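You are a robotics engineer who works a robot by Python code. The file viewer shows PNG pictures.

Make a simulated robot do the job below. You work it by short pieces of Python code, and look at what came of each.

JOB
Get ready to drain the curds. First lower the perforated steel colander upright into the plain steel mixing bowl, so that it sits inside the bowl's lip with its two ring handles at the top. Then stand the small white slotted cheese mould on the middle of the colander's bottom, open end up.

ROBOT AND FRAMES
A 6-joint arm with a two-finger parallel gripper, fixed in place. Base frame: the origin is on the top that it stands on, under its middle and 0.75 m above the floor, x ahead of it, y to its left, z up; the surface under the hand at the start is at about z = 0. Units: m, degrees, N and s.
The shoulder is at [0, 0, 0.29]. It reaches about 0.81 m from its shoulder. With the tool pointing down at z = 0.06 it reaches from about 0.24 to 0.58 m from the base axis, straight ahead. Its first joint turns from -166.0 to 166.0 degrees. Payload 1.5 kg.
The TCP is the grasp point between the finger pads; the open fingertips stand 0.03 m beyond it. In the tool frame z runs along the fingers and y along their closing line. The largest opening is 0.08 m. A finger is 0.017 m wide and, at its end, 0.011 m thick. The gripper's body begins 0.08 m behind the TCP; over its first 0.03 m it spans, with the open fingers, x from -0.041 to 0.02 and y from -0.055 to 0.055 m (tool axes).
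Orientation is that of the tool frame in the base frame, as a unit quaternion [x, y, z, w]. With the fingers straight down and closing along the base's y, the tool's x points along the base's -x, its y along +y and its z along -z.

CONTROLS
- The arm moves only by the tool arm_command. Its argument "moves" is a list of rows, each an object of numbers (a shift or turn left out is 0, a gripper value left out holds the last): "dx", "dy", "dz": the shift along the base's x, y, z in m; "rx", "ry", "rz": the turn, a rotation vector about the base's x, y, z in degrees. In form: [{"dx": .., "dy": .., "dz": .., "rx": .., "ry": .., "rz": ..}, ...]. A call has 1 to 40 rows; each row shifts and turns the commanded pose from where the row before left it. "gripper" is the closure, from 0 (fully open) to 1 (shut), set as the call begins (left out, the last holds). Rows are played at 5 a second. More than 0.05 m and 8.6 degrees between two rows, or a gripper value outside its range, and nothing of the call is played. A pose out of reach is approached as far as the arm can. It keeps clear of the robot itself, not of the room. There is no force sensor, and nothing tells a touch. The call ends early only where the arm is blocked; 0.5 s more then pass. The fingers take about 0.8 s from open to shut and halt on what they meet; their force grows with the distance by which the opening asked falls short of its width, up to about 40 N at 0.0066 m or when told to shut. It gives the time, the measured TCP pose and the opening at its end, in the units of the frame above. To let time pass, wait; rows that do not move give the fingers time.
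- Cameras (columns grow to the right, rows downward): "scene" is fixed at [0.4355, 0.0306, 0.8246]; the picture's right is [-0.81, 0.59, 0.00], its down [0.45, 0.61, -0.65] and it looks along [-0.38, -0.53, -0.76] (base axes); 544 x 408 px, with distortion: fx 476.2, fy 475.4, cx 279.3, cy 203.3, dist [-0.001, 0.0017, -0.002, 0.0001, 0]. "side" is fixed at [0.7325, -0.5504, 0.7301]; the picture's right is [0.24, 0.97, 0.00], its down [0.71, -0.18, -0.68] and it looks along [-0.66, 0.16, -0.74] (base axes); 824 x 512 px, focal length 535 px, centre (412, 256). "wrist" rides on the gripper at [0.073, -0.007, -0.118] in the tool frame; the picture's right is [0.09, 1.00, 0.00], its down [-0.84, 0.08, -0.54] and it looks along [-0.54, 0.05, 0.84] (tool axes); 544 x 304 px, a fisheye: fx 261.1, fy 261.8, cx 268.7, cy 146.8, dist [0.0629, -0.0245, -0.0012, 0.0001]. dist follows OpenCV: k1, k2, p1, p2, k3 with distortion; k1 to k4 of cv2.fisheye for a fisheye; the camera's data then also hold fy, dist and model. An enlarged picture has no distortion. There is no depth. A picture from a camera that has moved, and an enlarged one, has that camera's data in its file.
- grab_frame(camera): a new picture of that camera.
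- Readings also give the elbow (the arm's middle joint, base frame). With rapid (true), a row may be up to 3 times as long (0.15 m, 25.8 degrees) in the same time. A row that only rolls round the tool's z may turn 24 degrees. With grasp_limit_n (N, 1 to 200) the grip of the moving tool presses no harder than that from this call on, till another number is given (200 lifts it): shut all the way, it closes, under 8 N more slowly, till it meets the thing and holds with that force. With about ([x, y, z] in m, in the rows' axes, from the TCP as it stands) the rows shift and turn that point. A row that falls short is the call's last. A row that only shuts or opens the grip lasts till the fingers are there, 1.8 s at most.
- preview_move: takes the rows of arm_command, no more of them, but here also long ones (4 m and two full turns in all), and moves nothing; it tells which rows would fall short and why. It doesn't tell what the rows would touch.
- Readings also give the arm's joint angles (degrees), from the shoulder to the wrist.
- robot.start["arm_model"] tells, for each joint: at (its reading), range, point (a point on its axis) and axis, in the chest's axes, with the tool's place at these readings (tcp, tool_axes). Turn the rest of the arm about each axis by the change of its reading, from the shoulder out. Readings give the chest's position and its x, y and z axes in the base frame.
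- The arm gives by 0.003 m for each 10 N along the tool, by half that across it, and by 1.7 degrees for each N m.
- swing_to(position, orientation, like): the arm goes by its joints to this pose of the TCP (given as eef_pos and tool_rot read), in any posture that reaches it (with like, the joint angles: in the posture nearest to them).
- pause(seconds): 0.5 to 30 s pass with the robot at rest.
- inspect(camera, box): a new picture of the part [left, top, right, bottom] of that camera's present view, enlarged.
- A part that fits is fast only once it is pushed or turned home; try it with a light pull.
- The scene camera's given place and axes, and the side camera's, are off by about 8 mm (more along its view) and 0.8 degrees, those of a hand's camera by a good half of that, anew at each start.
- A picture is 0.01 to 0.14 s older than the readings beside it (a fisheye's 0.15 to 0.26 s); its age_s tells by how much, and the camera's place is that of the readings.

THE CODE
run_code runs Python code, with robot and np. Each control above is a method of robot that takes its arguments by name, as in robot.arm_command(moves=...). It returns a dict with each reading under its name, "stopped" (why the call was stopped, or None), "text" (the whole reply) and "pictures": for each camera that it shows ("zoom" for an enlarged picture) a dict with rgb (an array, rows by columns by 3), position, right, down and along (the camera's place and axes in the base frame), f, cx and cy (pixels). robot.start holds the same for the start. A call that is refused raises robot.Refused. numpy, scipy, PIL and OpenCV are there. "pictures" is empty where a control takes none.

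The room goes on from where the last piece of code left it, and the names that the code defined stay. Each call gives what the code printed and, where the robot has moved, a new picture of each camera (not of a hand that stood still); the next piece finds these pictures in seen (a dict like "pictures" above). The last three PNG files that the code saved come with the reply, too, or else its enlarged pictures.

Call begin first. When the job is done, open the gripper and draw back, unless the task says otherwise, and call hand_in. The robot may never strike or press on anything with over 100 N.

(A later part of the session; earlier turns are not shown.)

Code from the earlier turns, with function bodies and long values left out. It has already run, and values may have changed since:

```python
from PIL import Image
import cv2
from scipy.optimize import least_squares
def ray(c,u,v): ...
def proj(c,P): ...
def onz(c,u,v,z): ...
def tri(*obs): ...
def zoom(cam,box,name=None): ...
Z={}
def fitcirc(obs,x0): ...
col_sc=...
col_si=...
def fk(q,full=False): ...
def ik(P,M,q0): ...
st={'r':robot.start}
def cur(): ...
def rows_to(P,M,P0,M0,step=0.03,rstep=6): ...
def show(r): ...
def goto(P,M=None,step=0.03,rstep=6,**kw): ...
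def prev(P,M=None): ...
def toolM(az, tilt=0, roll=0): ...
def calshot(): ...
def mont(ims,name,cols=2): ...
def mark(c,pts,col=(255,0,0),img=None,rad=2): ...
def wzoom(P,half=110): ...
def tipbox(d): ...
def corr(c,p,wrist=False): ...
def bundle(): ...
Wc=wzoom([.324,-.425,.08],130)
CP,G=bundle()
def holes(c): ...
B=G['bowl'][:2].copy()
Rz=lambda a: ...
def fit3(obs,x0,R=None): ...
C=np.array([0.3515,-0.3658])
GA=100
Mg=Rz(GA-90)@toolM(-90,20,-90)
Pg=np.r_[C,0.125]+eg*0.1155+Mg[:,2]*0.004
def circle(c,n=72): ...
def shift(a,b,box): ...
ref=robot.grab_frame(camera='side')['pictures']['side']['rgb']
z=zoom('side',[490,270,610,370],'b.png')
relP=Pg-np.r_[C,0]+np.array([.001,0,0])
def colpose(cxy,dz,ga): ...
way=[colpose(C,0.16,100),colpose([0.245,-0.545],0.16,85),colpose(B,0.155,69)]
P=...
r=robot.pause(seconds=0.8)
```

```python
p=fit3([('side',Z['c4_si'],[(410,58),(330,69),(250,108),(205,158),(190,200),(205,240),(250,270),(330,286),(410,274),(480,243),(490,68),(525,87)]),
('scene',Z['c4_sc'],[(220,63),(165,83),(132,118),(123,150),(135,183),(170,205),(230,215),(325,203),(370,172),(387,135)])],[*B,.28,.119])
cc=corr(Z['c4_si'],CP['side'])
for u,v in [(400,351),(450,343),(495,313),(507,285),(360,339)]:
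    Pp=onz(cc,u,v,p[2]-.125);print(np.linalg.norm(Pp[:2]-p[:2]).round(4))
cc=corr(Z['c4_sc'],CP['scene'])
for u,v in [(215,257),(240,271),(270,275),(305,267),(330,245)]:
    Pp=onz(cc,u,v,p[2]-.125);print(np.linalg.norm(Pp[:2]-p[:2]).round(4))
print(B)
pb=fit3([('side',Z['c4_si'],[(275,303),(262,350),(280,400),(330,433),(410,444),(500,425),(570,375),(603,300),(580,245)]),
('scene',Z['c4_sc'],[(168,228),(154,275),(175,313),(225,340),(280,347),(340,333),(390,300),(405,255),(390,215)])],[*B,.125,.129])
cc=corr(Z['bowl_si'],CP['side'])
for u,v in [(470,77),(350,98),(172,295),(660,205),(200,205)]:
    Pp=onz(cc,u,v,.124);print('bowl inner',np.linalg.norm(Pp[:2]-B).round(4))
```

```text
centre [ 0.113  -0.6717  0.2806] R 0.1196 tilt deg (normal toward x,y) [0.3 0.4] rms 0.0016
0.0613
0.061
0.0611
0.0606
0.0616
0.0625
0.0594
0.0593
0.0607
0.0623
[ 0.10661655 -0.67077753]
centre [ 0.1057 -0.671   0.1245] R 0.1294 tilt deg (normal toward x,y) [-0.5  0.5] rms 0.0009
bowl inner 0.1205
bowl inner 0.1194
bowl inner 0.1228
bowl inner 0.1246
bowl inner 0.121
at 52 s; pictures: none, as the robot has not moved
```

```python
B=np.array([0.1062,-0.6709])
e69=np.array([np.cos(np.radians(69)),np.sin(np.radians(69))])
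adj=np.array([-0.005,0.001])-e69*0.004
P,M=colpose(B+adj,0.05,69)
r=goto(P,M,step=.01,rstep=3)
r=robot.pause(seconds=0.8); st['r']=r; show(r); print(P)
Z['c5_si']=zoom('side',[120,150,350,335],'b.png')
Z['c5_sc']=zoom('scene',[125,60,300,215],'a.png')
Z['c5_w']=zoom('wrist',[190,0,520,260],'c.png')
```

```text
t 55.1 pos [0.1428, -0.5684, 0.1732] rot [0.968, -0.182, -0.032, 0.17] w 0.0077 q [71.0, 51.0, 0.0, 59.9, -33.0, 64.0, 120.3] stopped None
t 55.9 pos [0.1427, -0.5682, 0.1729] rot [0.968, -0.182, -0.032, 0.17] w 0.0077 q [71.0, 51.0, 0.0, 60.0, -33.0, 63.9, 120.4] stopped None
[ 0.14152492 -0.56759803  0.17124123]
at 56 s; pictures: scene, wrist, side, b.png, a.png, c.png
```

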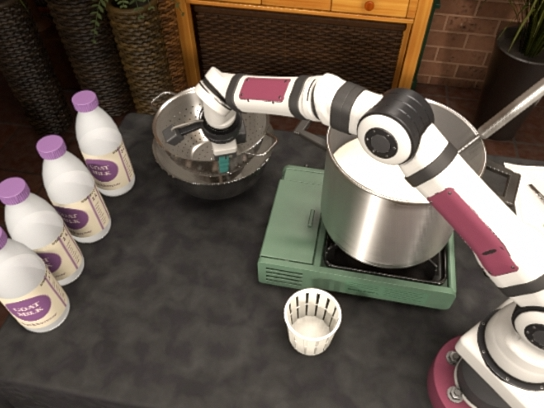

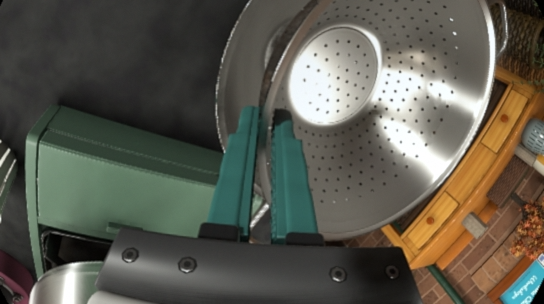

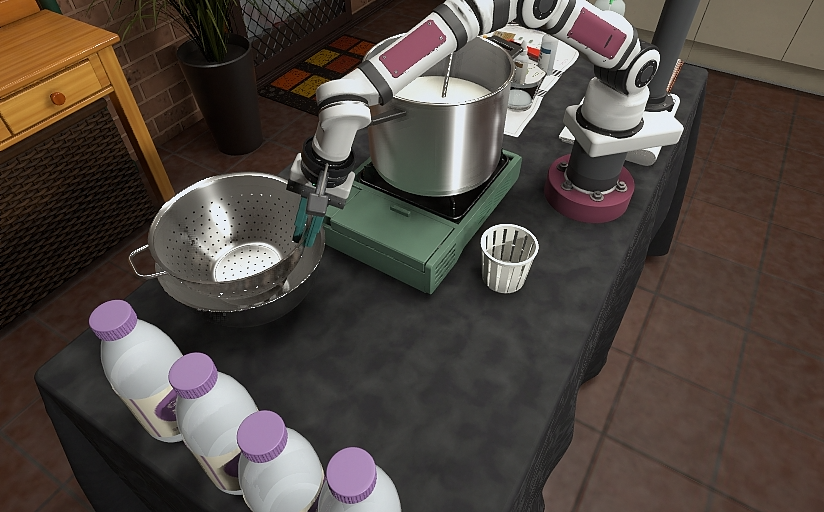

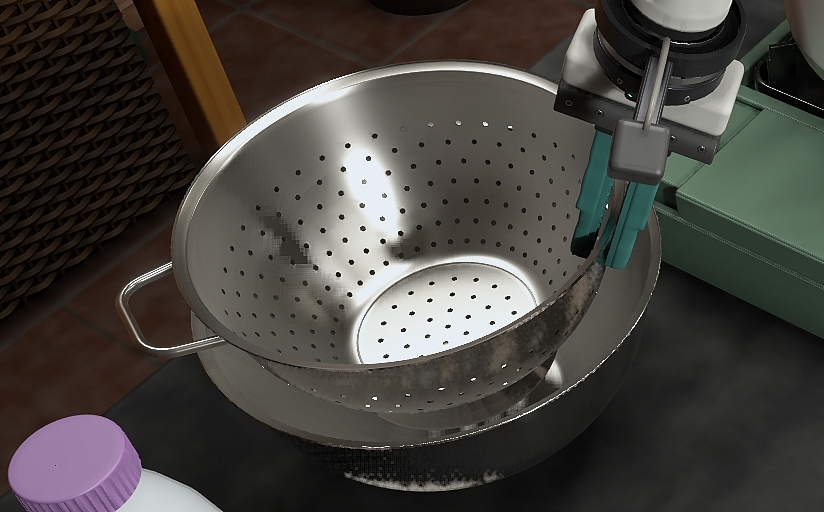

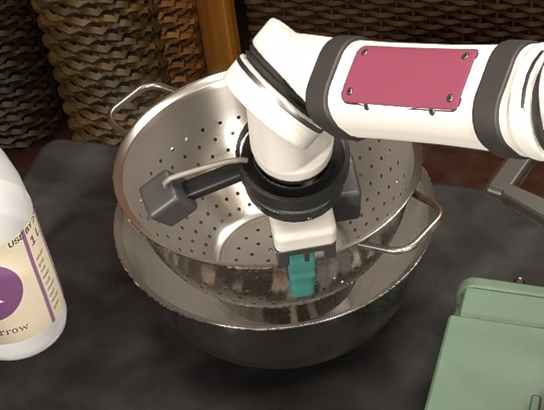

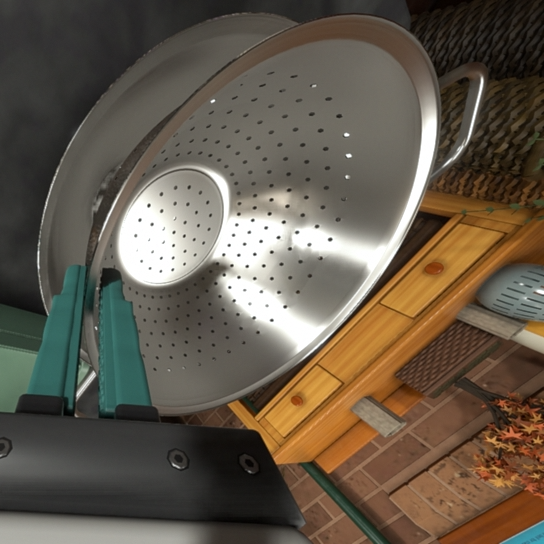

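```python
p=fit3([('side',Z['c5_si'],[(450,60),(360,72),(260,118),(195,180),(171,250),(185,305),(225,343),(280,364),(350,370),(450,354),(530,320),(590,260),(540,76)]),
('scene',Z['c5_sc'],[(220,72),(165,97),(128,135),(113,185),(130,222),(170,250),(240,268),(375,238),(412,198),(423,160)])],[*B,.175,.119],R=.1195)
pb=fit3([('side',Z['c5_si'],[(191,325),(205,375),(250,420),(320,444),(400,447),(500,425),(580,380),(640,315),(661,245)]),
('scene',Z['c5_sc'],[(114,230),(130,277),(180,314),(260,329),(330,320),(390,290),(425,250)])],[*B,.125,.129],R=.1293)
print('offset',(p[:2]-pb[:2]).round(4),'along grip',(p[:2]-pb[:2])@e69,'across',(p[:2]-pb[:2])@[e69[1],-e69[0]])
P,M=cur()
cw=corr(Z['c5_w'],CP['wrist'])
for u,v in [(37,255),(50,185),(85,115),(150,50),(230,13),(48,312)]:
    print(np.linalg.norm(onz(cw,u,v,.1245)[:2]-pb[:2]).round(4),end=' ')
print()
for zt in (.03,.02,.01,0):
    Q=P+M@np.array([0,-.004-.011,zt]); print(zt,'outer finger r',np.linalg.norm(Q[:2]-pb[:2]).round(4),'z',Q[2].round(4))
```

```text
centre [ 0.1039 -0.6751  0.174 ] R 0.1196 tilt deg (normal toward x,y) [0.3 0. ] rms 0.0011
centre [ 0.1063 -0.6719  0.1235] R 0.1293 tilt deg (normal toward x,y) [-0.6 -0.1] rms 0.0005
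offset [-0.0025 -0.0032] along grip -0.00391180204988059 across -0.0011375727081108838
0.1328 0.1324 0.132 0.1302 0.1295 0.1315 
0.03 outer finger r 0.1137 z 0.1396
0.02 outer finger r 0.1171 z 0.149
0.01 outer finger r 0.1205 z 0.1584
0 outer finger r 0.1239 z 0.1678
at 56 s; pictures: none, as the robot has not moved
```

```python
def flow(a,b,box):
    l,t,rr,bb=box
    A=cv2.cvtColor(a,cv2.COLOR_RGB2GRAY);Bm=cv2.cvtColor(b,cv2.COLOR_RGB2GRAY)
    m=np.zeros_like(A);m[t:bb,l:rr]=255
    p0=cv2.goodFeaturesToTrack(A,60,.05,4,mask=m)
    p1,ok,_=cv2.calcOpticalFlowPyrLK(A,Bm,p0,None,winSize=(11,11),maxLevel=1)
    return np.median((p1-p0)[ok[:,0]==1,0],0).round(2)
Pn,Mn=colpose(B+adj,0.0,69); Pn=Pn+np.r_[-e69*0.001,0]+[0.001,0,0]
wref=robot.grab_frame(camera='wrist')['pictures']['wrist']['rgb']
bref=zoom('side',[170,285,310,335])['rgb']
for dz in (.03,.022,.018,.015):
    r=goto(Pn+[0,0,dz],Mn,step=.004)
    r=robot.pause(seconds=0.5); st['r']=r
    w=robot.grab_frame(camera='wrist')['pictures']['wrist']['rgb']
    b=zoom('side',[170,285,310,335])['rgb']
    f1=flow(wref,w,(380,20,460,140));f2=flow(wref,w,(300,35,370,115));f3=flow(bref,b,(100,200,700,400))
    print(dz,r['eef_pos'],f1,f2,f3)
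    if r['stopped'] or np.abs(f1).max()>1.0: break
Z['c6_si']=zoom('side',[120,165,350,335],'b.png')
Z['c6_sc']=zoom('scene',[135,75,295,215],'a.png')
Z['c6_w']=zoom('wrist',[200,60,330,230],'c.png')
```

```text
t 57.4 pos [0.1404, -0.5688, 0.1504] rot [0.969, -0.177, -0.034, 0.172] w 0.0075 q [71.1, 52.5, 0.0, 61.6, -32.8, 60.1, 122.2] stopped None
0.03 [0.1403, -0.5688, 0.1505] [-0.02 -0.03] [-8.95  6.74] [ 0.02 -0.08]
t 58.9 pos [0.142, -0.568, 0.1424] rot [0.968, -0.181, -0.033, 0.17] w 0.0079 q [71.1, 53.5, 0.0, 61.4, -32.5, 59.4, 123.0] stopped None
0.022 [0.1427, -0.5677, 0.1437] [-0.04 -0.01] [-4.13  0.09] [ 0.01 -0.06]
t 60.0 pos [0.1416, -0.5679, 0.1383] rot [0.968, -0.182, -0.029, 0.17] w 0.0077 q [71.3, 53.5, 0.0, 62.2, -31.9, 58.2, 123.3] stopped None
0.018 [0.1419, -0.5684, 0.138] [-0.    0.07] [-0.01  0.  ] [ 0.67 -0.02]
t 61.0 pos [0.143, -0.5684, 0.1375] rot [0.968, -0.177, -0.034, 0.173] w 0.0077 q [71.0, 53.7, 0.0, 62.2, -32.6, 58.1, 123.7] stopped None
0.015 [0.1431, -0.5685, 0.1374] [-0.07  0.12] [-0.26  0.15] [0.02 0.01]
at 62 s; pictures: scene, wrist, side, b.png, a.png, c.png
```

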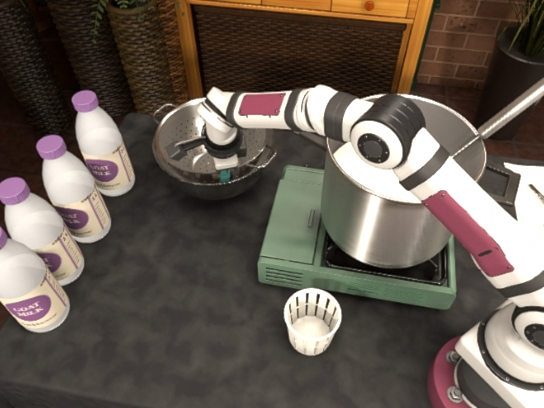

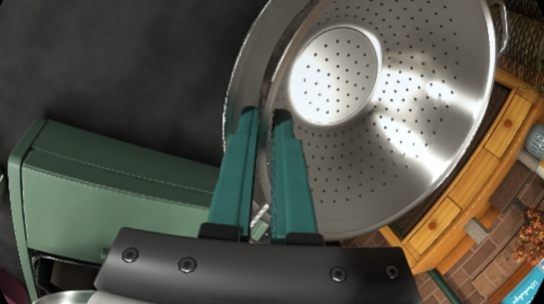

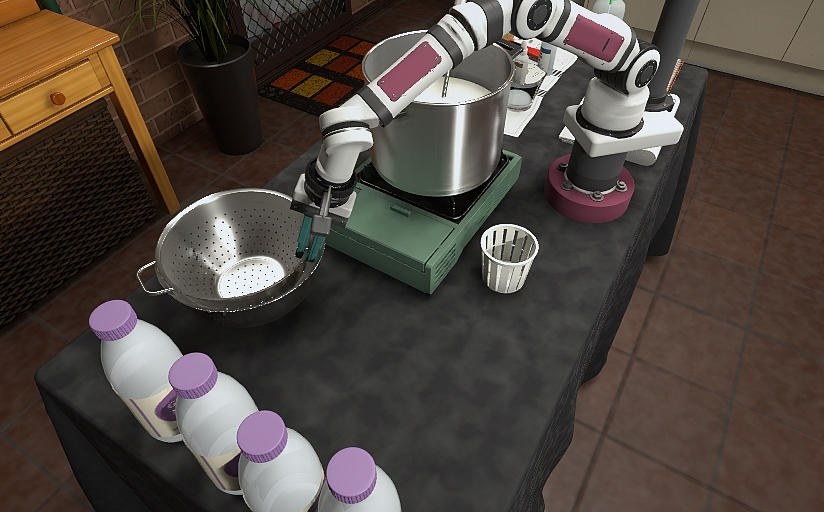

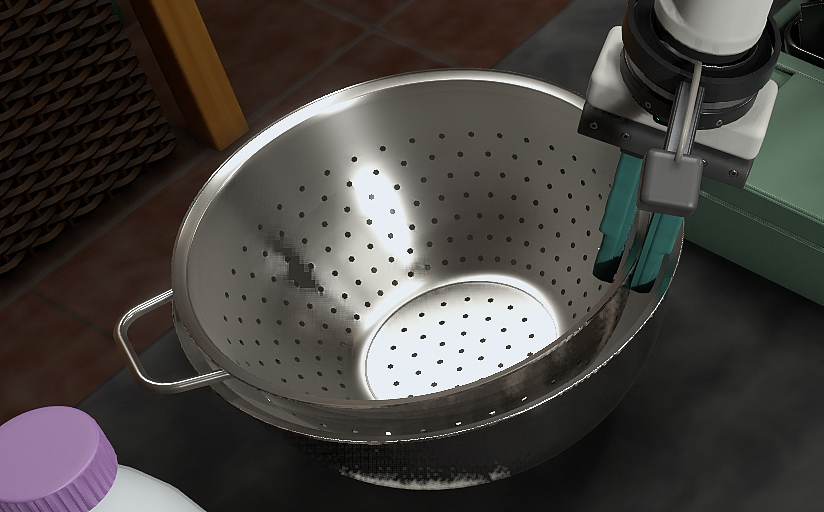

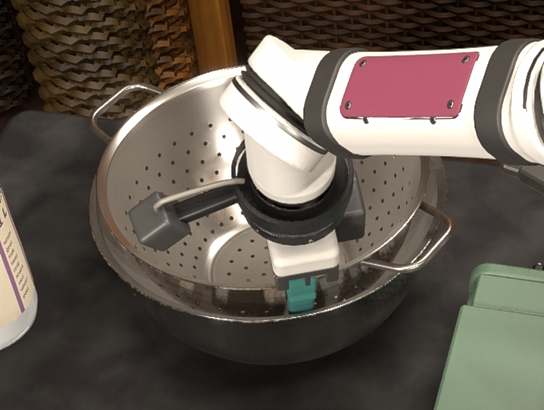

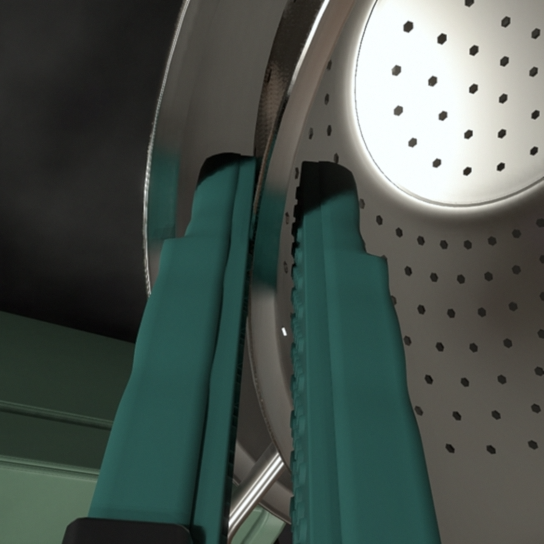

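```python
def rel(dx=0,dy=0,dz=0,**kw):
    r=robot.arm_command(moves=[dict(dx=float(dx),dy=float(dy),dz=float(dz))],**kw); st['r']=r; return r
for k in range(3):
    r=rel(0.0003,0.0006,-0.002)
    r=robot.pause(seconds=0.5); st['r']=r
    w=robot.grab_frame(camera='wrist')['pictures']['wrist']['rgb']
    b=zoom('side',[170,285,310,335])['rgb']
    f1=flow(wref,w,(380,20,460,140));f3=flow(bref,b,(300,290,620,400))
    print(r['eef_pos'],r['tool_rot'],r['grip_width'],f1,f3)
    if r['stopped'] or np.abs(f1).max()>0.8: break
Z['c6_si']=zoom('side',[120,165,350,335],'b.png')
Z['c6_sc']=zoom('scene',[135,75,295,215],'a.png')
Z['c6_w']=zoom('wrist',[200,60,330,230],'c.png')
```

```text
[0.1428, -0.5683, 0.1372] [0.968, -0.176, -0.031, 0.174] 0.0077 [-0.04  0.15] [0.13 0.09]
[0.1426, -0.5682, 0.1362] [0.968, -0.179, -0.034, 0.174] 0.0077 [0.14 0.35] [0.11 0.17]
[0.1428, -0.567, 0.1372] [0.967, -0.178, -0.033, 0.177] 0.0077 [0.37 0.58] [0.12 0.12]
at 64 s; pictures: scene, wrist, side, b.png, a.png, c.png
```

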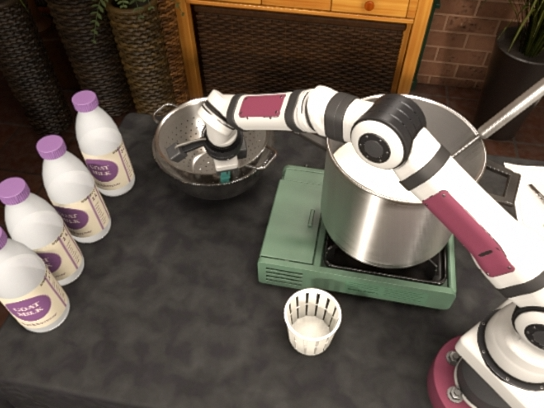

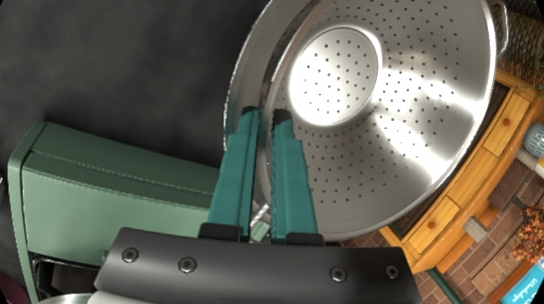

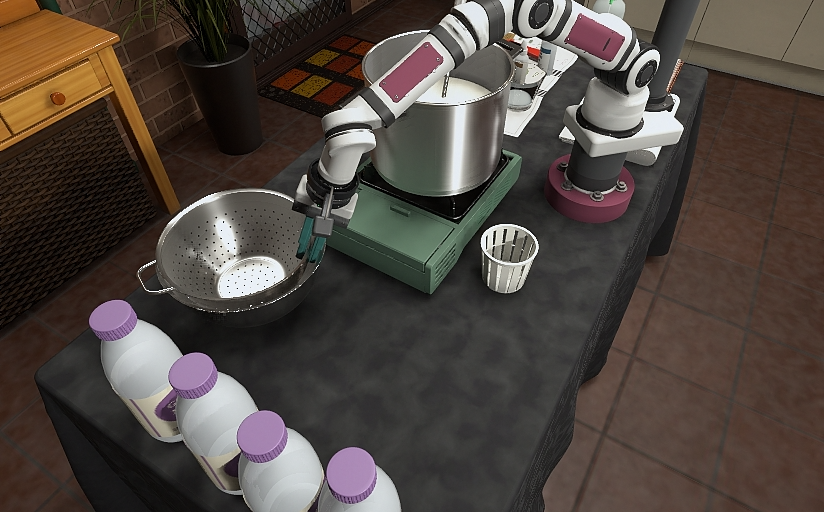

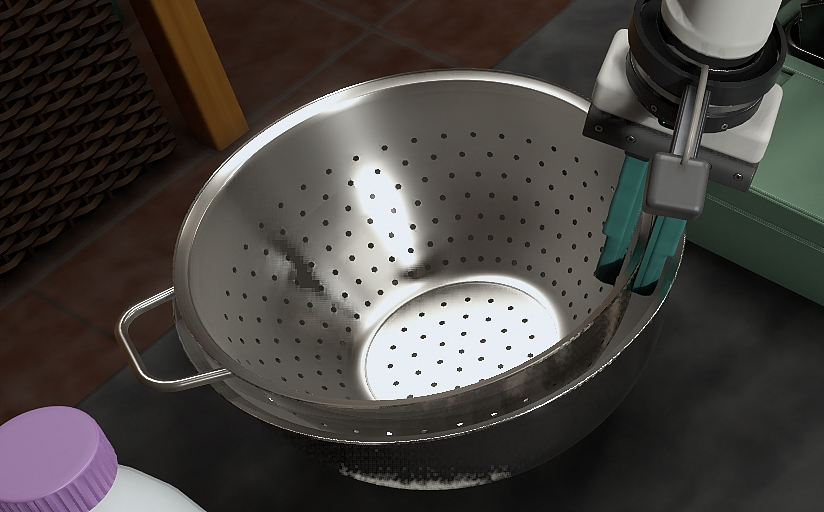

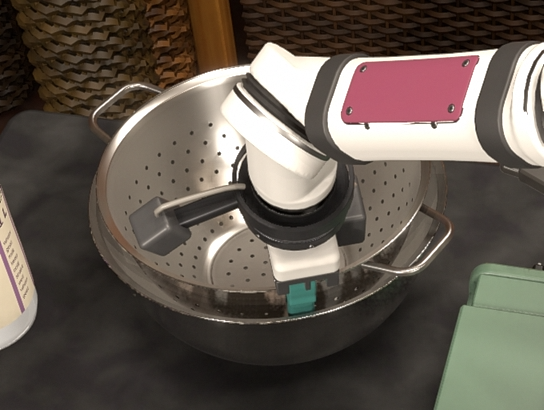

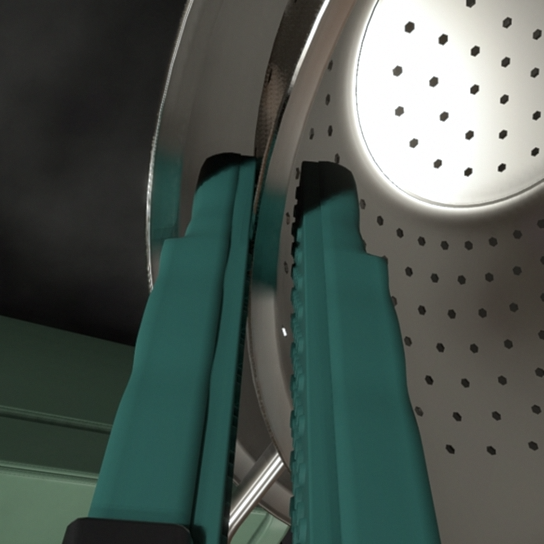

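```python
r=rel(-0.0004,-0.001,0.004); show(r)
r=robot.arm_command(moves=[{},{},{}],gripper=0.83); st['r']=r; show(r)
r=robot.pause(seconds=0.8); st['r']=r; show(r)
Z['c6_si']=zoom('side',[120,165,350,335],'b.png')
Z['c6_w']=zoom('wrist',[200,60,330,230],'c.png')
```

```text
t 64.7 pos [0.1434, -0.5687, 0.1361] rot [0.968, -0.178, -0.032, 0.174] w 0.0077 q [70.9, 53.6, 0.0, 62.5, -32.7, 57.6, 124.2] stopped None
t 65.7 pos [0.1447, -0.5701, 0.136] rot [0.969, -0.178, -0.031, 0.17] w 0.0137 q [71.0, 54.1, 0.0, 61.3, -32.2, 58.7, 123.2] stopped None
t 66.5 pos [0.1448, -0.5701, 0.136] rot [0.969, -0.178, -0.031, 0.17] w 0.0137 q [71.0, 54.1, 0.0, 61.3, -32.2, 58.7, 123.2] stopped None
at 67 s; pictures: scene, wrist, side, b.png, c.png
```

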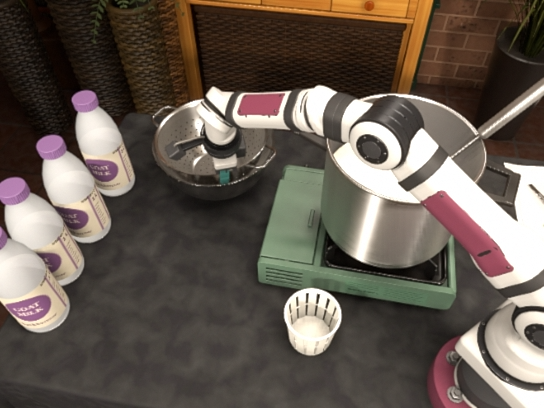

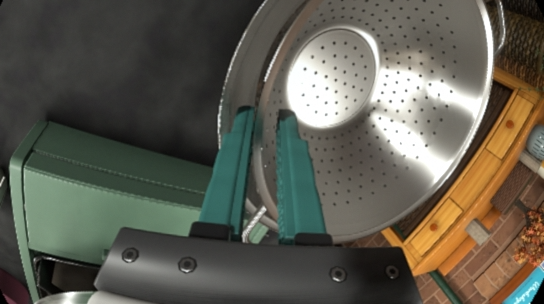

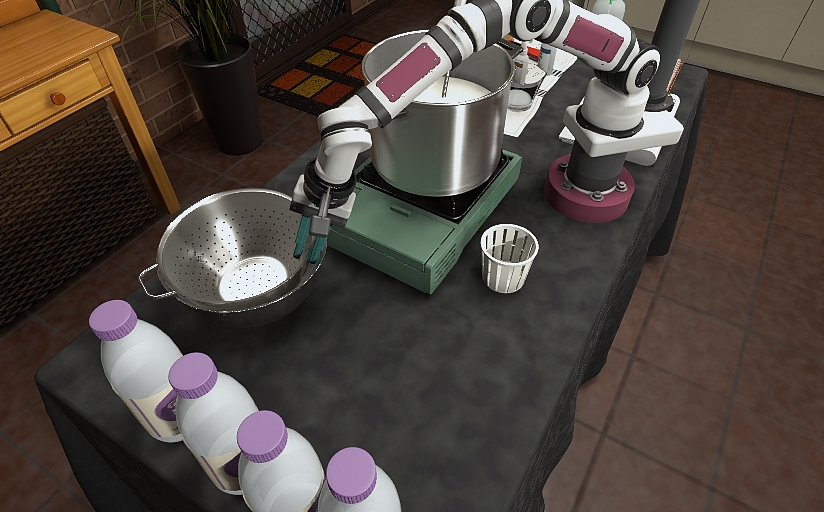

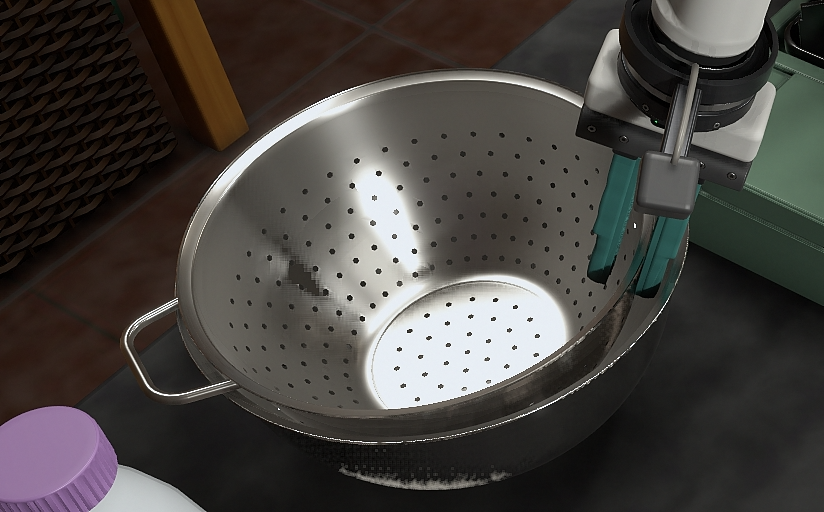

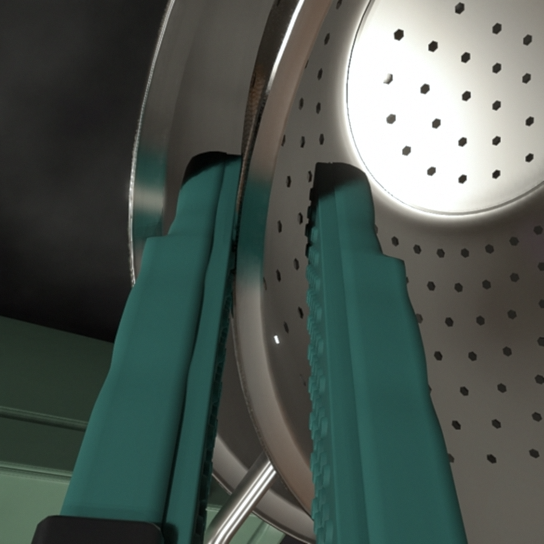

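```python
P,M=cur()
r=goto(P-M[:,2]*0.04+np.r_[e69*0.002,0],M,step=.004)
r=goto(P-M[:,2]*0.07+[0.01,0,0.01],M,step=.012)
r=robot.pause(seconds=1.0); st['r']=r; show(r)
Z['c7_si']=zoom('side',[120,165,350,335],'b.png')
Z['c7_sc']=zoom('scene',[135,75,295,215],'a.png')
```

```text
t 69.7 pos [0.1484, -0.5536, 0.1731] rot [0.969, -0.178, -0.031, 0.17] w 0.014 q [70.0, 48.5, 0.0, 64.6, -32.9, 61.7, 122.6] stopped None
t 71.0 pos [0.1624, -0.5473, 0.2109] rot [0.969, -0.178, -0.031, 0.17] w 0.0139 q [68.2, 46.1, 0.0, 61.2, -34.7, 69.0, 120.2] stopped None
t 72.0 pos [0.162, -0.5475, 0.2113] rot [0.969, -0.178, -0.031, 0.17] w 0.0139 q [68.2, 46.1, 0.0, 61.1, -34.7, 69.1, 120.1] stopped None
at 72 s; pictures: scene, wrist, side, b.png, a.png
```

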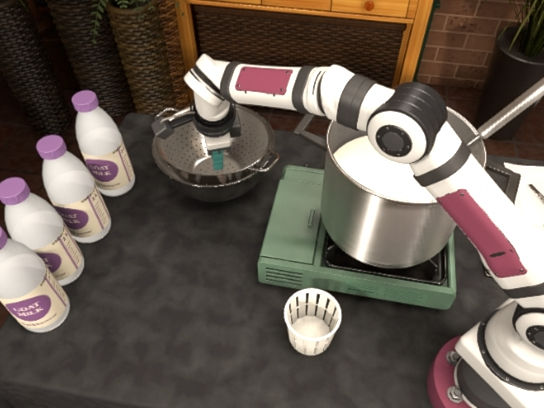

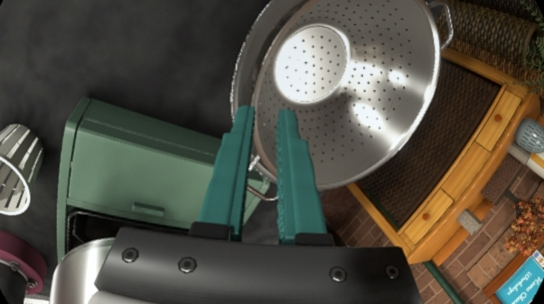

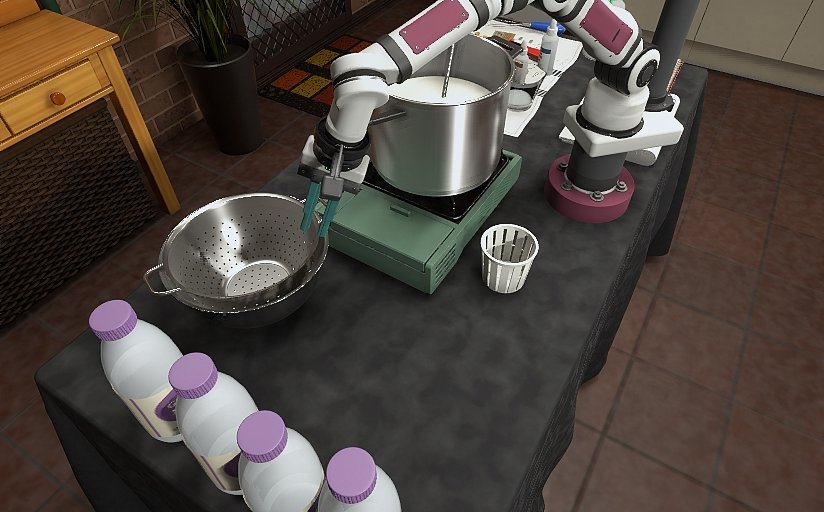

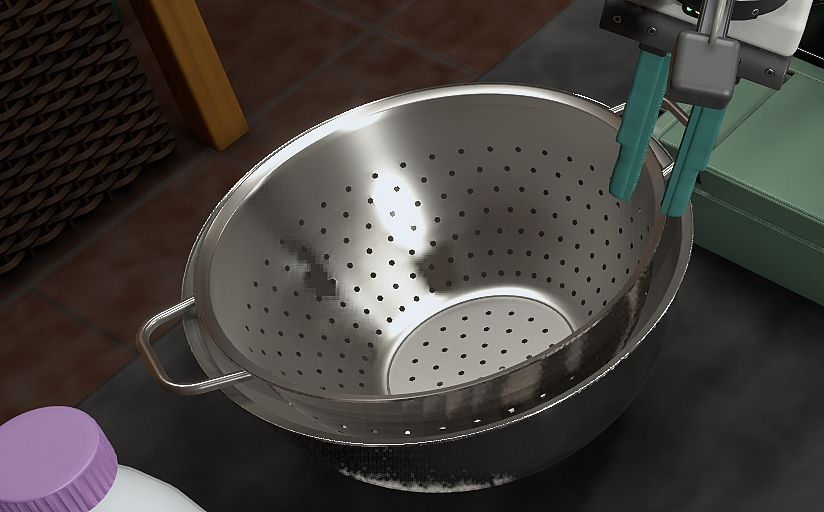

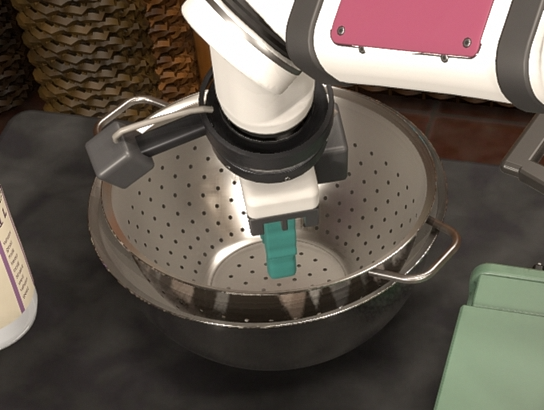

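```python
r=goto([0.22,-0.47,0.26],toolM(20,0),gripper=0.0)
r=goto([0.20,-0.49,0.27],toolM(62,0))
r=robot.pause(seconds=1.0); st['r']=r; show(r)
Z['c7_si']=zoom('side',[120,165,350,335],'b.png')
Z['c7_sc']=zoom('scene',[135,75,295,215],'a.png')
Z['c7_w']=wzoom([*B,.1],110);Image.fromarray(Z['c7_w']['rgb']).save('c.png')
```

```text
t 74.0 pos [0.2212, -0.4709, 0.2583] rot [0.984, 0.176, 0.002, 0.001] w 0.0793 q [64.9, 46.4, 0.0, 47.9, -32.2, 103.3, 62.5] stopped None
t 75.7 pos [0.1973, -0.4903, 0.2712] rot [0.858, 0.513, 0.0, 0.001] w 0.0793 q [68.0, 50.1, 0.0, 38.6, -36.2, 111.3, 14.1] stopped None
t 76.7 pos [0.1974, -0.4901, 0.2713] rot [0.859, 0.512, 0.001, 0.001] w 0.0793 q [68.0, 50.0, 0.0, 38.6, -36.2, 111.2, 14.3] stopped None
at 77 s; pictures: scene, wrist, side, b.png, a.png, c.png
```

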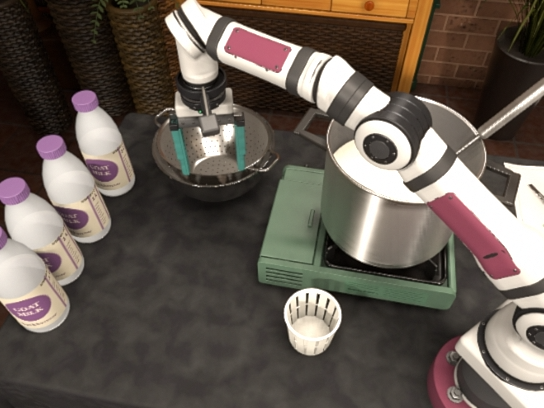

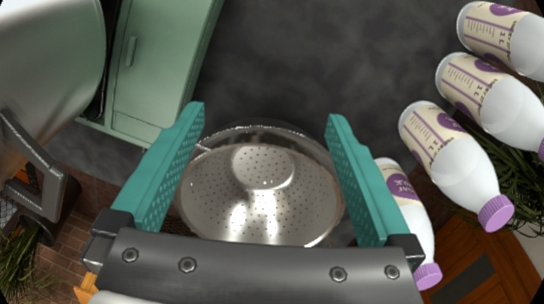

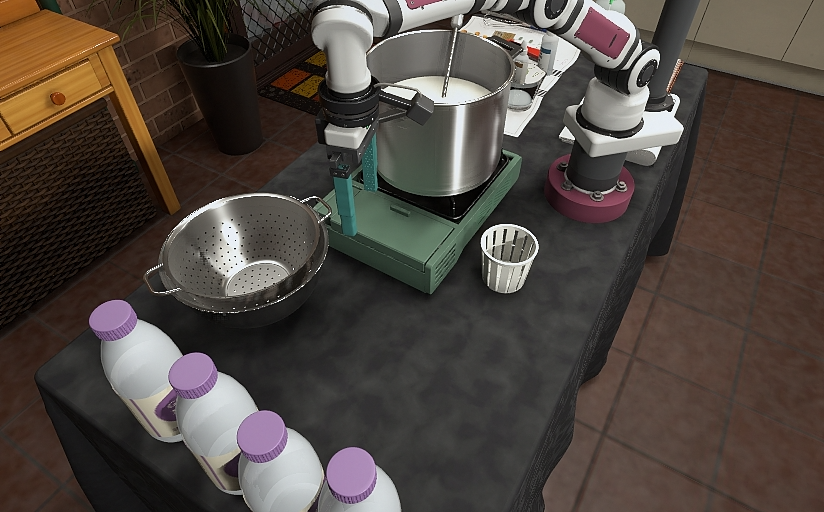

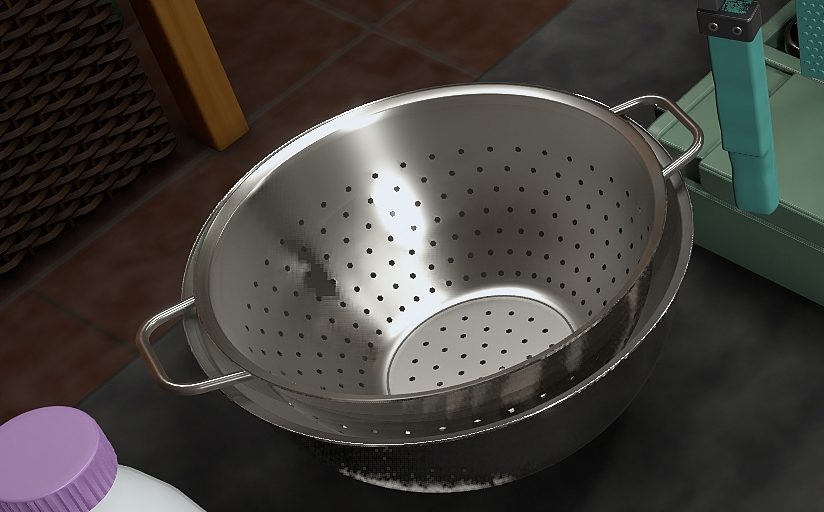

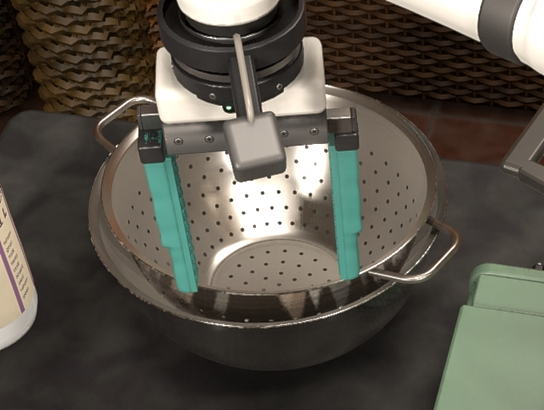

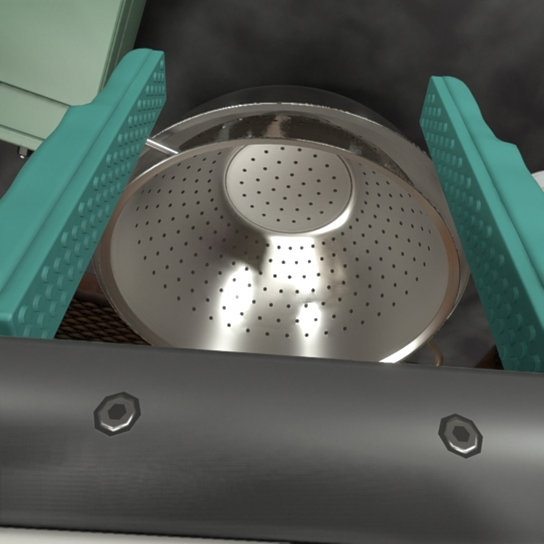

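```python
p=fit3([('side',Z['c7_si'],[(490,84),(400,95),(300,138),(230,198),(194,280),(205,330),(250,375),(310,396),(380,401),(480,382),(570,340),(640,275),(668,195),(650,140),(580,97)]),
('scene',Z['c7_sc'],[(125,135),(100,195),(118,243),(160,276),(260,295),(350,281),(415,238),(439,180),(420,132),(375,98)]),
('wrist',Z['c7_w'],[(280,137),(200,145),(140,178),(100,255),(110,298),(150,345),(360,153),(425,192),(460,262),(448,315),(400,360)])],[*B,.14,.119],R=.1195)
pb=fit3([('side',Z['c7_si'],[(182,290),(195,355),(250,412),(330,440),(400,444),(500,427),(600,375),(670,300),(693,235),(684,180)]),
('scene',Z['c7_sc'],[(88,210),(100,255),(150,301),(250,328),(330,318),(410,278),(447,195)])],[*B,.125,.129],R=.1293)
print('offset',(p[:3]-pb[:3]).round(4))
```

```text
centre [ 0.1062 -0.6675  0.1368] R 0.1196 tilt deg (normal toward x,y) [-3.1 -1.2] rms 0.0013
centre [ 0.1087 -0.6665  0.122 ] R 0.1293 tilt deg (normal toward x,y) [-1.7  0.4] rms 0.0007
offset [-0.0025 -0.001   0.0148]
at 77 s; pictures: none, as the robot has not moved
```

```python
prof=np.array([(0.0129,.0222),(0.0258,.0222),(0.0385,.0222),(.064,.0295),(.0727,.0385),(.0813,.0475),(.090,.0555),(.0968,.066),(.102,.0772),(.106,.0885)])
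def fitcol(obs,x0,rims=()):
    # x: centre of the colander's foot plane, tilt
    rays=[];rr=[]
    for cam,c in obs:
        cc=corr(c,CP[cam])
        for u,v in holes(c): rays.append(np.r_[ray(cc,u,v)])
    for cam,c,pp in rims:
        cc=corr(c,CP[cam])
        for u,v in pp: rr.append(np.r_[ray(cc,u,v)])
    rays=np.array(rays);rr=np.array(rr)
    def dist(p,rays,pf):
        n=np.array([p[3],p[4],1.]);n/=np.linalg.norm(n)
        o=rays[:,:3];d=rays[:,3:];out=[]
        for r_,z_ in pf:
            c=p[:3]+n*z_;P=o+d*(((c-o)@n)/(d@n))[:,None]
            out.append(np.linalg.norm(P-c,axis=1)-r_)
        out=np.array(out);return out[np.abs(out).argmin(0),np.arange(len(o))]
    def res(p):
        r=dist(p,rays,prof)
        return np.r_[r,dist(p,rr,[(.1195,.1255)])*1.5] if len(rr) else r
    s=least_squares(res,x0,loss='cauchy',f_scale=.001,x_scale=.01);p=s.x
    n=np.array([p[3],p[4],1.]);n/=np.linalg.norm(n)
    print('bottom',(p[:3]+n*.0222).round(4),'rim',(p[:3]+n*.1255).round(4),'tilt',np.degrees(np.arctan(p[3:])).round(1),'med',np.median(np.abs(s.fun)).round(4),len(s.fun))
    return p
rims=[('side',Z['c7_si'],[(490,84),(400,95),(300,138),(230,198),(194,280),(205,330),(250,375),(310,396),(380,401),(480,382),(570,340),(640,275),(668,195),(650,140),(580,97)]),
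('scene',Z['c7_sc'],[(125,135),(100,195),(118,243),(160,276),(260,295),(350,281),(415,238),(439,180),(420,132),(375,98)]),
('wrist',Z['c7_w'],[(280,137),(200,145),(140,178),(100,255),(110,298),(150,345),(360,153),(425,192),(460,262),(448,315),(400,360)])]
pc=fitcol([('side',Z['c7_si']),('scene',Z['c7_sc']),('wrist',Z['c7_w'])],[.112,-.665,.012,-.05,-.02],rims)
_=fitcol([('side',Z['col_si']),('scene',Z['col_sc']),('wrist',Wc)],[.325,-.424,0,0,0],[('side',Z['col_si'],col_si),('scene',Z['col_sc'],col_sc)])
```

```text
bottom [ 0.1122 -0.6654  0.0333] rim [ 0.1063 -0.6677  0.1364] tilt [-3.3 -1.3] med 0.0005 694
bottom [ 0.3253 -0.4246  0.0215] rim [ 0.3258 -0.4242  0.1248] tilt [0.3 0.2] med 0.0006 845
at 77 s; pictures: none, as the robot has not moved
```

```python
def armpts(q):
    P,M,pp=fk(q,True); return np.array([0,0,.2905]),pp[3],pp[5],P,M
potrim=circle([-0.0548,-0.3138,0.302,0.127],120)
ph=np.concatenate([np.linspace(a,b,15) for a,b in (([0.001,-0.485,.283],[0.057,-0.452,.283]),([0.057,-0.452,.283],[0.03,-0.405,.283]))])
def segd(a,b,X):
    t=np.clip((X-a)@(b-a)/((b-a)@(b-a)),0,1); return np.linalg.norm(X-(a+t[:,None]*(b-a)),axis=1).min()
def clear(q):
    s,e,w,P,M=armpts(q); X=np.r_[potrim,ph]
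    cam=P+M@[.073,-.007,-.118]
    return dict(upper=round(segd(s,e,X),3),fore=round(segd(e,w,X),3),tool=round(segd(w,P,X),3),cam=round(np.linalg.norm(X-cam,axis=1).min(),3),camz=round(cam[2],3),ez=round(e[2],3))
e22=np.array([np.cos(np.radians(23)),np.sin(np.radians(23)),0])
Q=np.array([0.1063,-0.6677,0.1364+0.0072])+e22*0.115
Mp=toolM(-72,28,180)
tipoff=Mp@np.array([.007,0,.03])
for dz in (0.04,-0.008):
    q,e=ik(Q-tipoff+[0,0,dz],Mp,r['joint angles']); print(q,e,clear(q))
r=goto(Q-tipoff+[0,0.02,0.05],Mp,gripper=1.0)
r=goto(Q-tipoff+[0,0,0.008],Mp,step=.008)
r=robot.pause(seconds=0.6); st['r']=r; show(r); print(Q-tipoff+[0,0,0.008])
z=zoom('side',[220,230,340,330],'b.png')
z=zoom('scene',[140,120,230,200],'a.png')
z=zoom('wrist',[200,50,330,160],'c.png')
```

```text
[ 71.   55.3   0.   45.8 -16.5  59.5 -14.7] 0.0 {'upper': np.float64(0.103), 'fore': np.float64(0.134), 'tool': np.float64(0.174), 'cam': np.float64(0.121), 'camz': np.float64(0.284), 'ez': np.float64(0.437)}
[ 71.   57.7   0.   51.1 -13.9  50.4 -11.9] 0.0 {'upper': np.float64(0.096), 'fore': np.float64(0.113), 'tool': np.float64(0.156), 'cam': np.float64(0.13), 'camz': np.float64(0.235), 'ez': np.float64(0.426)}
t 78.9 pos [0.2126, -0.595, 0.2224] rot [0.569, 0.786, -0.144, 0.195] w 0.0 q [69.9, 49.4, 0.0, 55.2, -16.3, 55.2, -11.9] stopped None
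t 80.4 pos [0.2104, -0.616, 0.1815] rot [0.57, 0.785, -0.145, 0.195] w 0.0 q [70.9, 56.8, 0.0, 49.4, -15.1, 53.3, -12.6] stopped None
t 81.0 pos [0.2103, -0.6159, 0.1817] rot [0.57, 0.785, -0.145, 0.195] w 0.0 q [70.9, 56.6, 0.0, 49.6, -15.1, 53.1, -12.4] stopped None
[ 0.20971574 -0.61524923  0.18137473]
at 81 s; pictures: scene, wrist, side, b.png, a.png, c.png
```

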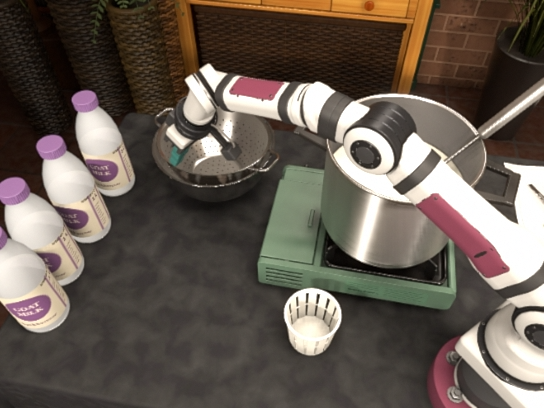

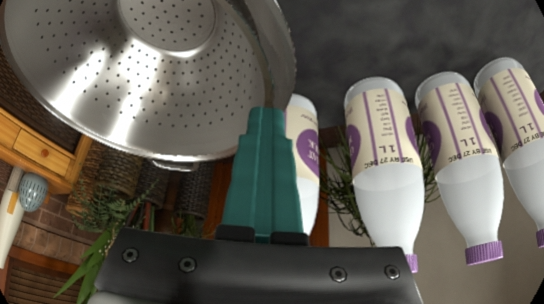

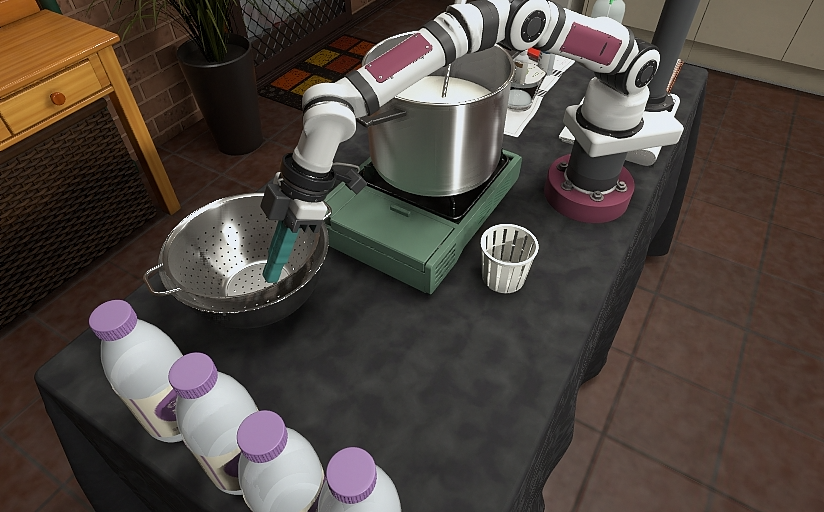

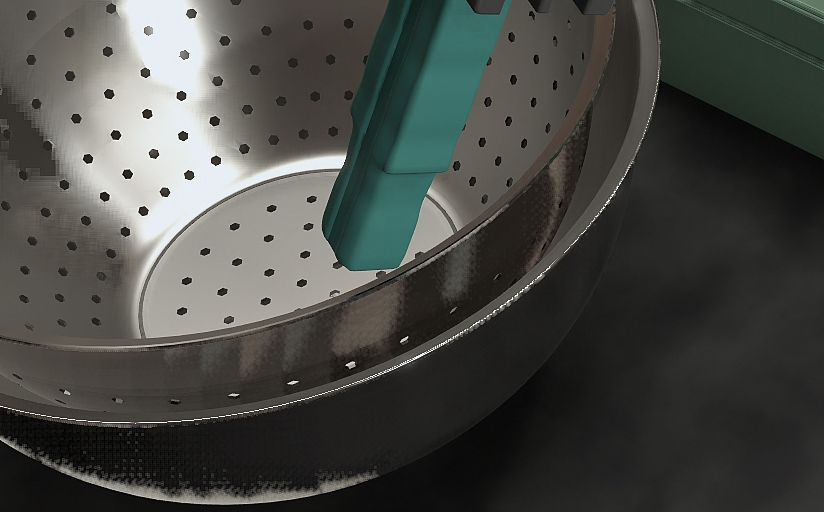

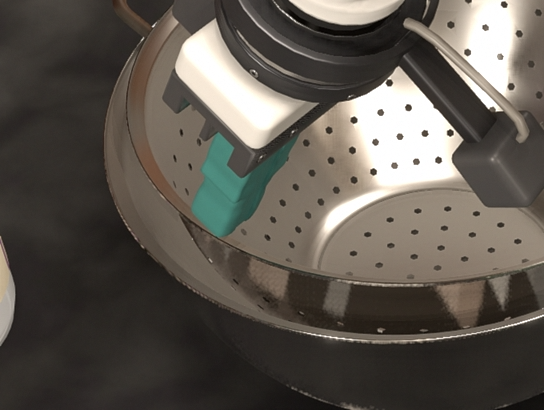

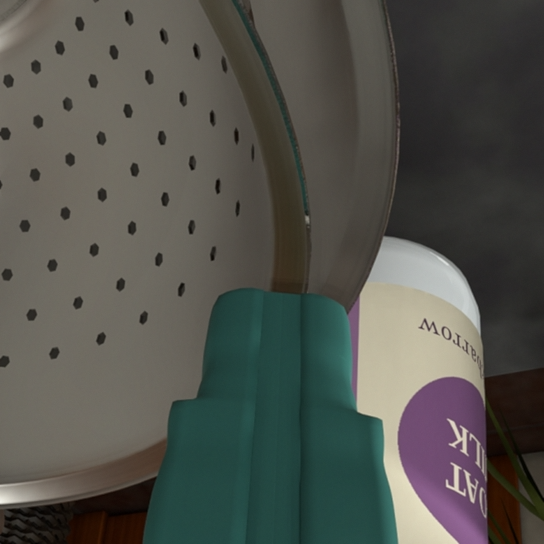

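```python
r=goto(Q-tipoff+e22*0.001,Mp,step=.003)
r=goto(Q-tipoff+e22*0.004+[0,0,-0.0075],Mp,step=.0015)
r=robot.pause(seconds=0.6); st['r']=r; show(r)
za=zoom('side',[120,165,350,335],'a.png')
fitcol([('side',za)],pc)
P,M=cur()
r=goto(P+[0,0,0.02],Mp,step=.005)
r=goto(P+[0.02,0.08,0.07],Mp,step=.02)
r=robot.pause(seconds=0.6); st['r']=r; show(r)
Z['c8_si']=zoom('side',[120,165,350,335],'b.png')
Z['c8_sc']=zoom('scene',[135,75,295,215])
Z['c8_w']=wzoom([*B,.1],110);Image.fromarray(Z['c8_w']['rgb']).save('c.png')
pc2=fitcol([('side',Z['c8_si']),('scene',Z['c8_sc']),('wrist',Z['c8_w'])],[.109,-.666,.011,-.02,-.01])
```

```text
t 81.9 pos [0.2096, -0.6158, 0.1736] rot [0.571, 0.785, -0.141, 0.197] w 0.0 q [71.0, 57.1, 0.0, 50.3, -14.2, 52.1, -12.4] stopped None
t 83.5 pos [0.2128, -0.6122, 0.1677] rot [0.571, 0.785, -0.141, 0.197] w 0.0 q [70.7, 57.0, 0.0, 51.9, -13.9, 50.3, -11.4] stopped None
t 84.1 pos [0.2128, -0.6122, 0.1676] rot [0.571, 0.785, -0.141, 0.197] w 0.0 q [70.7, 57.0, 0.0, 51.8, -13.9, 50.3, -11.4] stopped None
bottom [ 0.0901 -0.6703  0.0414] rim [ 0.1033 -0.6645  0.1437] tilt [7.3 3.2] med 0.0032 210
t 85.3 pos [0.2131, -0.6125, 0.1849] rot [0.57, 0.785, -0.145, 0.196] w 0.0 q [70.5, 55.6, 0.0, 50.8, -15.3, 52.8, -11.7] stopped None
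t 86.8 pos [0.2314, -0.5306, 0.2381] rot [0.57, 0.784, -0.143, 0.198] w 0.0 q [65.2, 36.6, 0.0, 75.3, -17.1, 46.7, -2.3] stopped None
t 87.4 pos [0.2314, -0.5307, 0.2379] rot [0.57, 0.785, -0.141, 0.197] w 0.0 q [65.2, 36.7, 0.0, 75.1, -17.0, 47.0, -2.5] stopped None
bottom [ 0.1105 -0.6665  0.033 ] rim [ 0.1099 -0.6655  0.1363] tilt [-0.3  0.5] med 0.0005 658
at 87 s; pictures: scene, wrist, side, a.png, b.png, c.png
```

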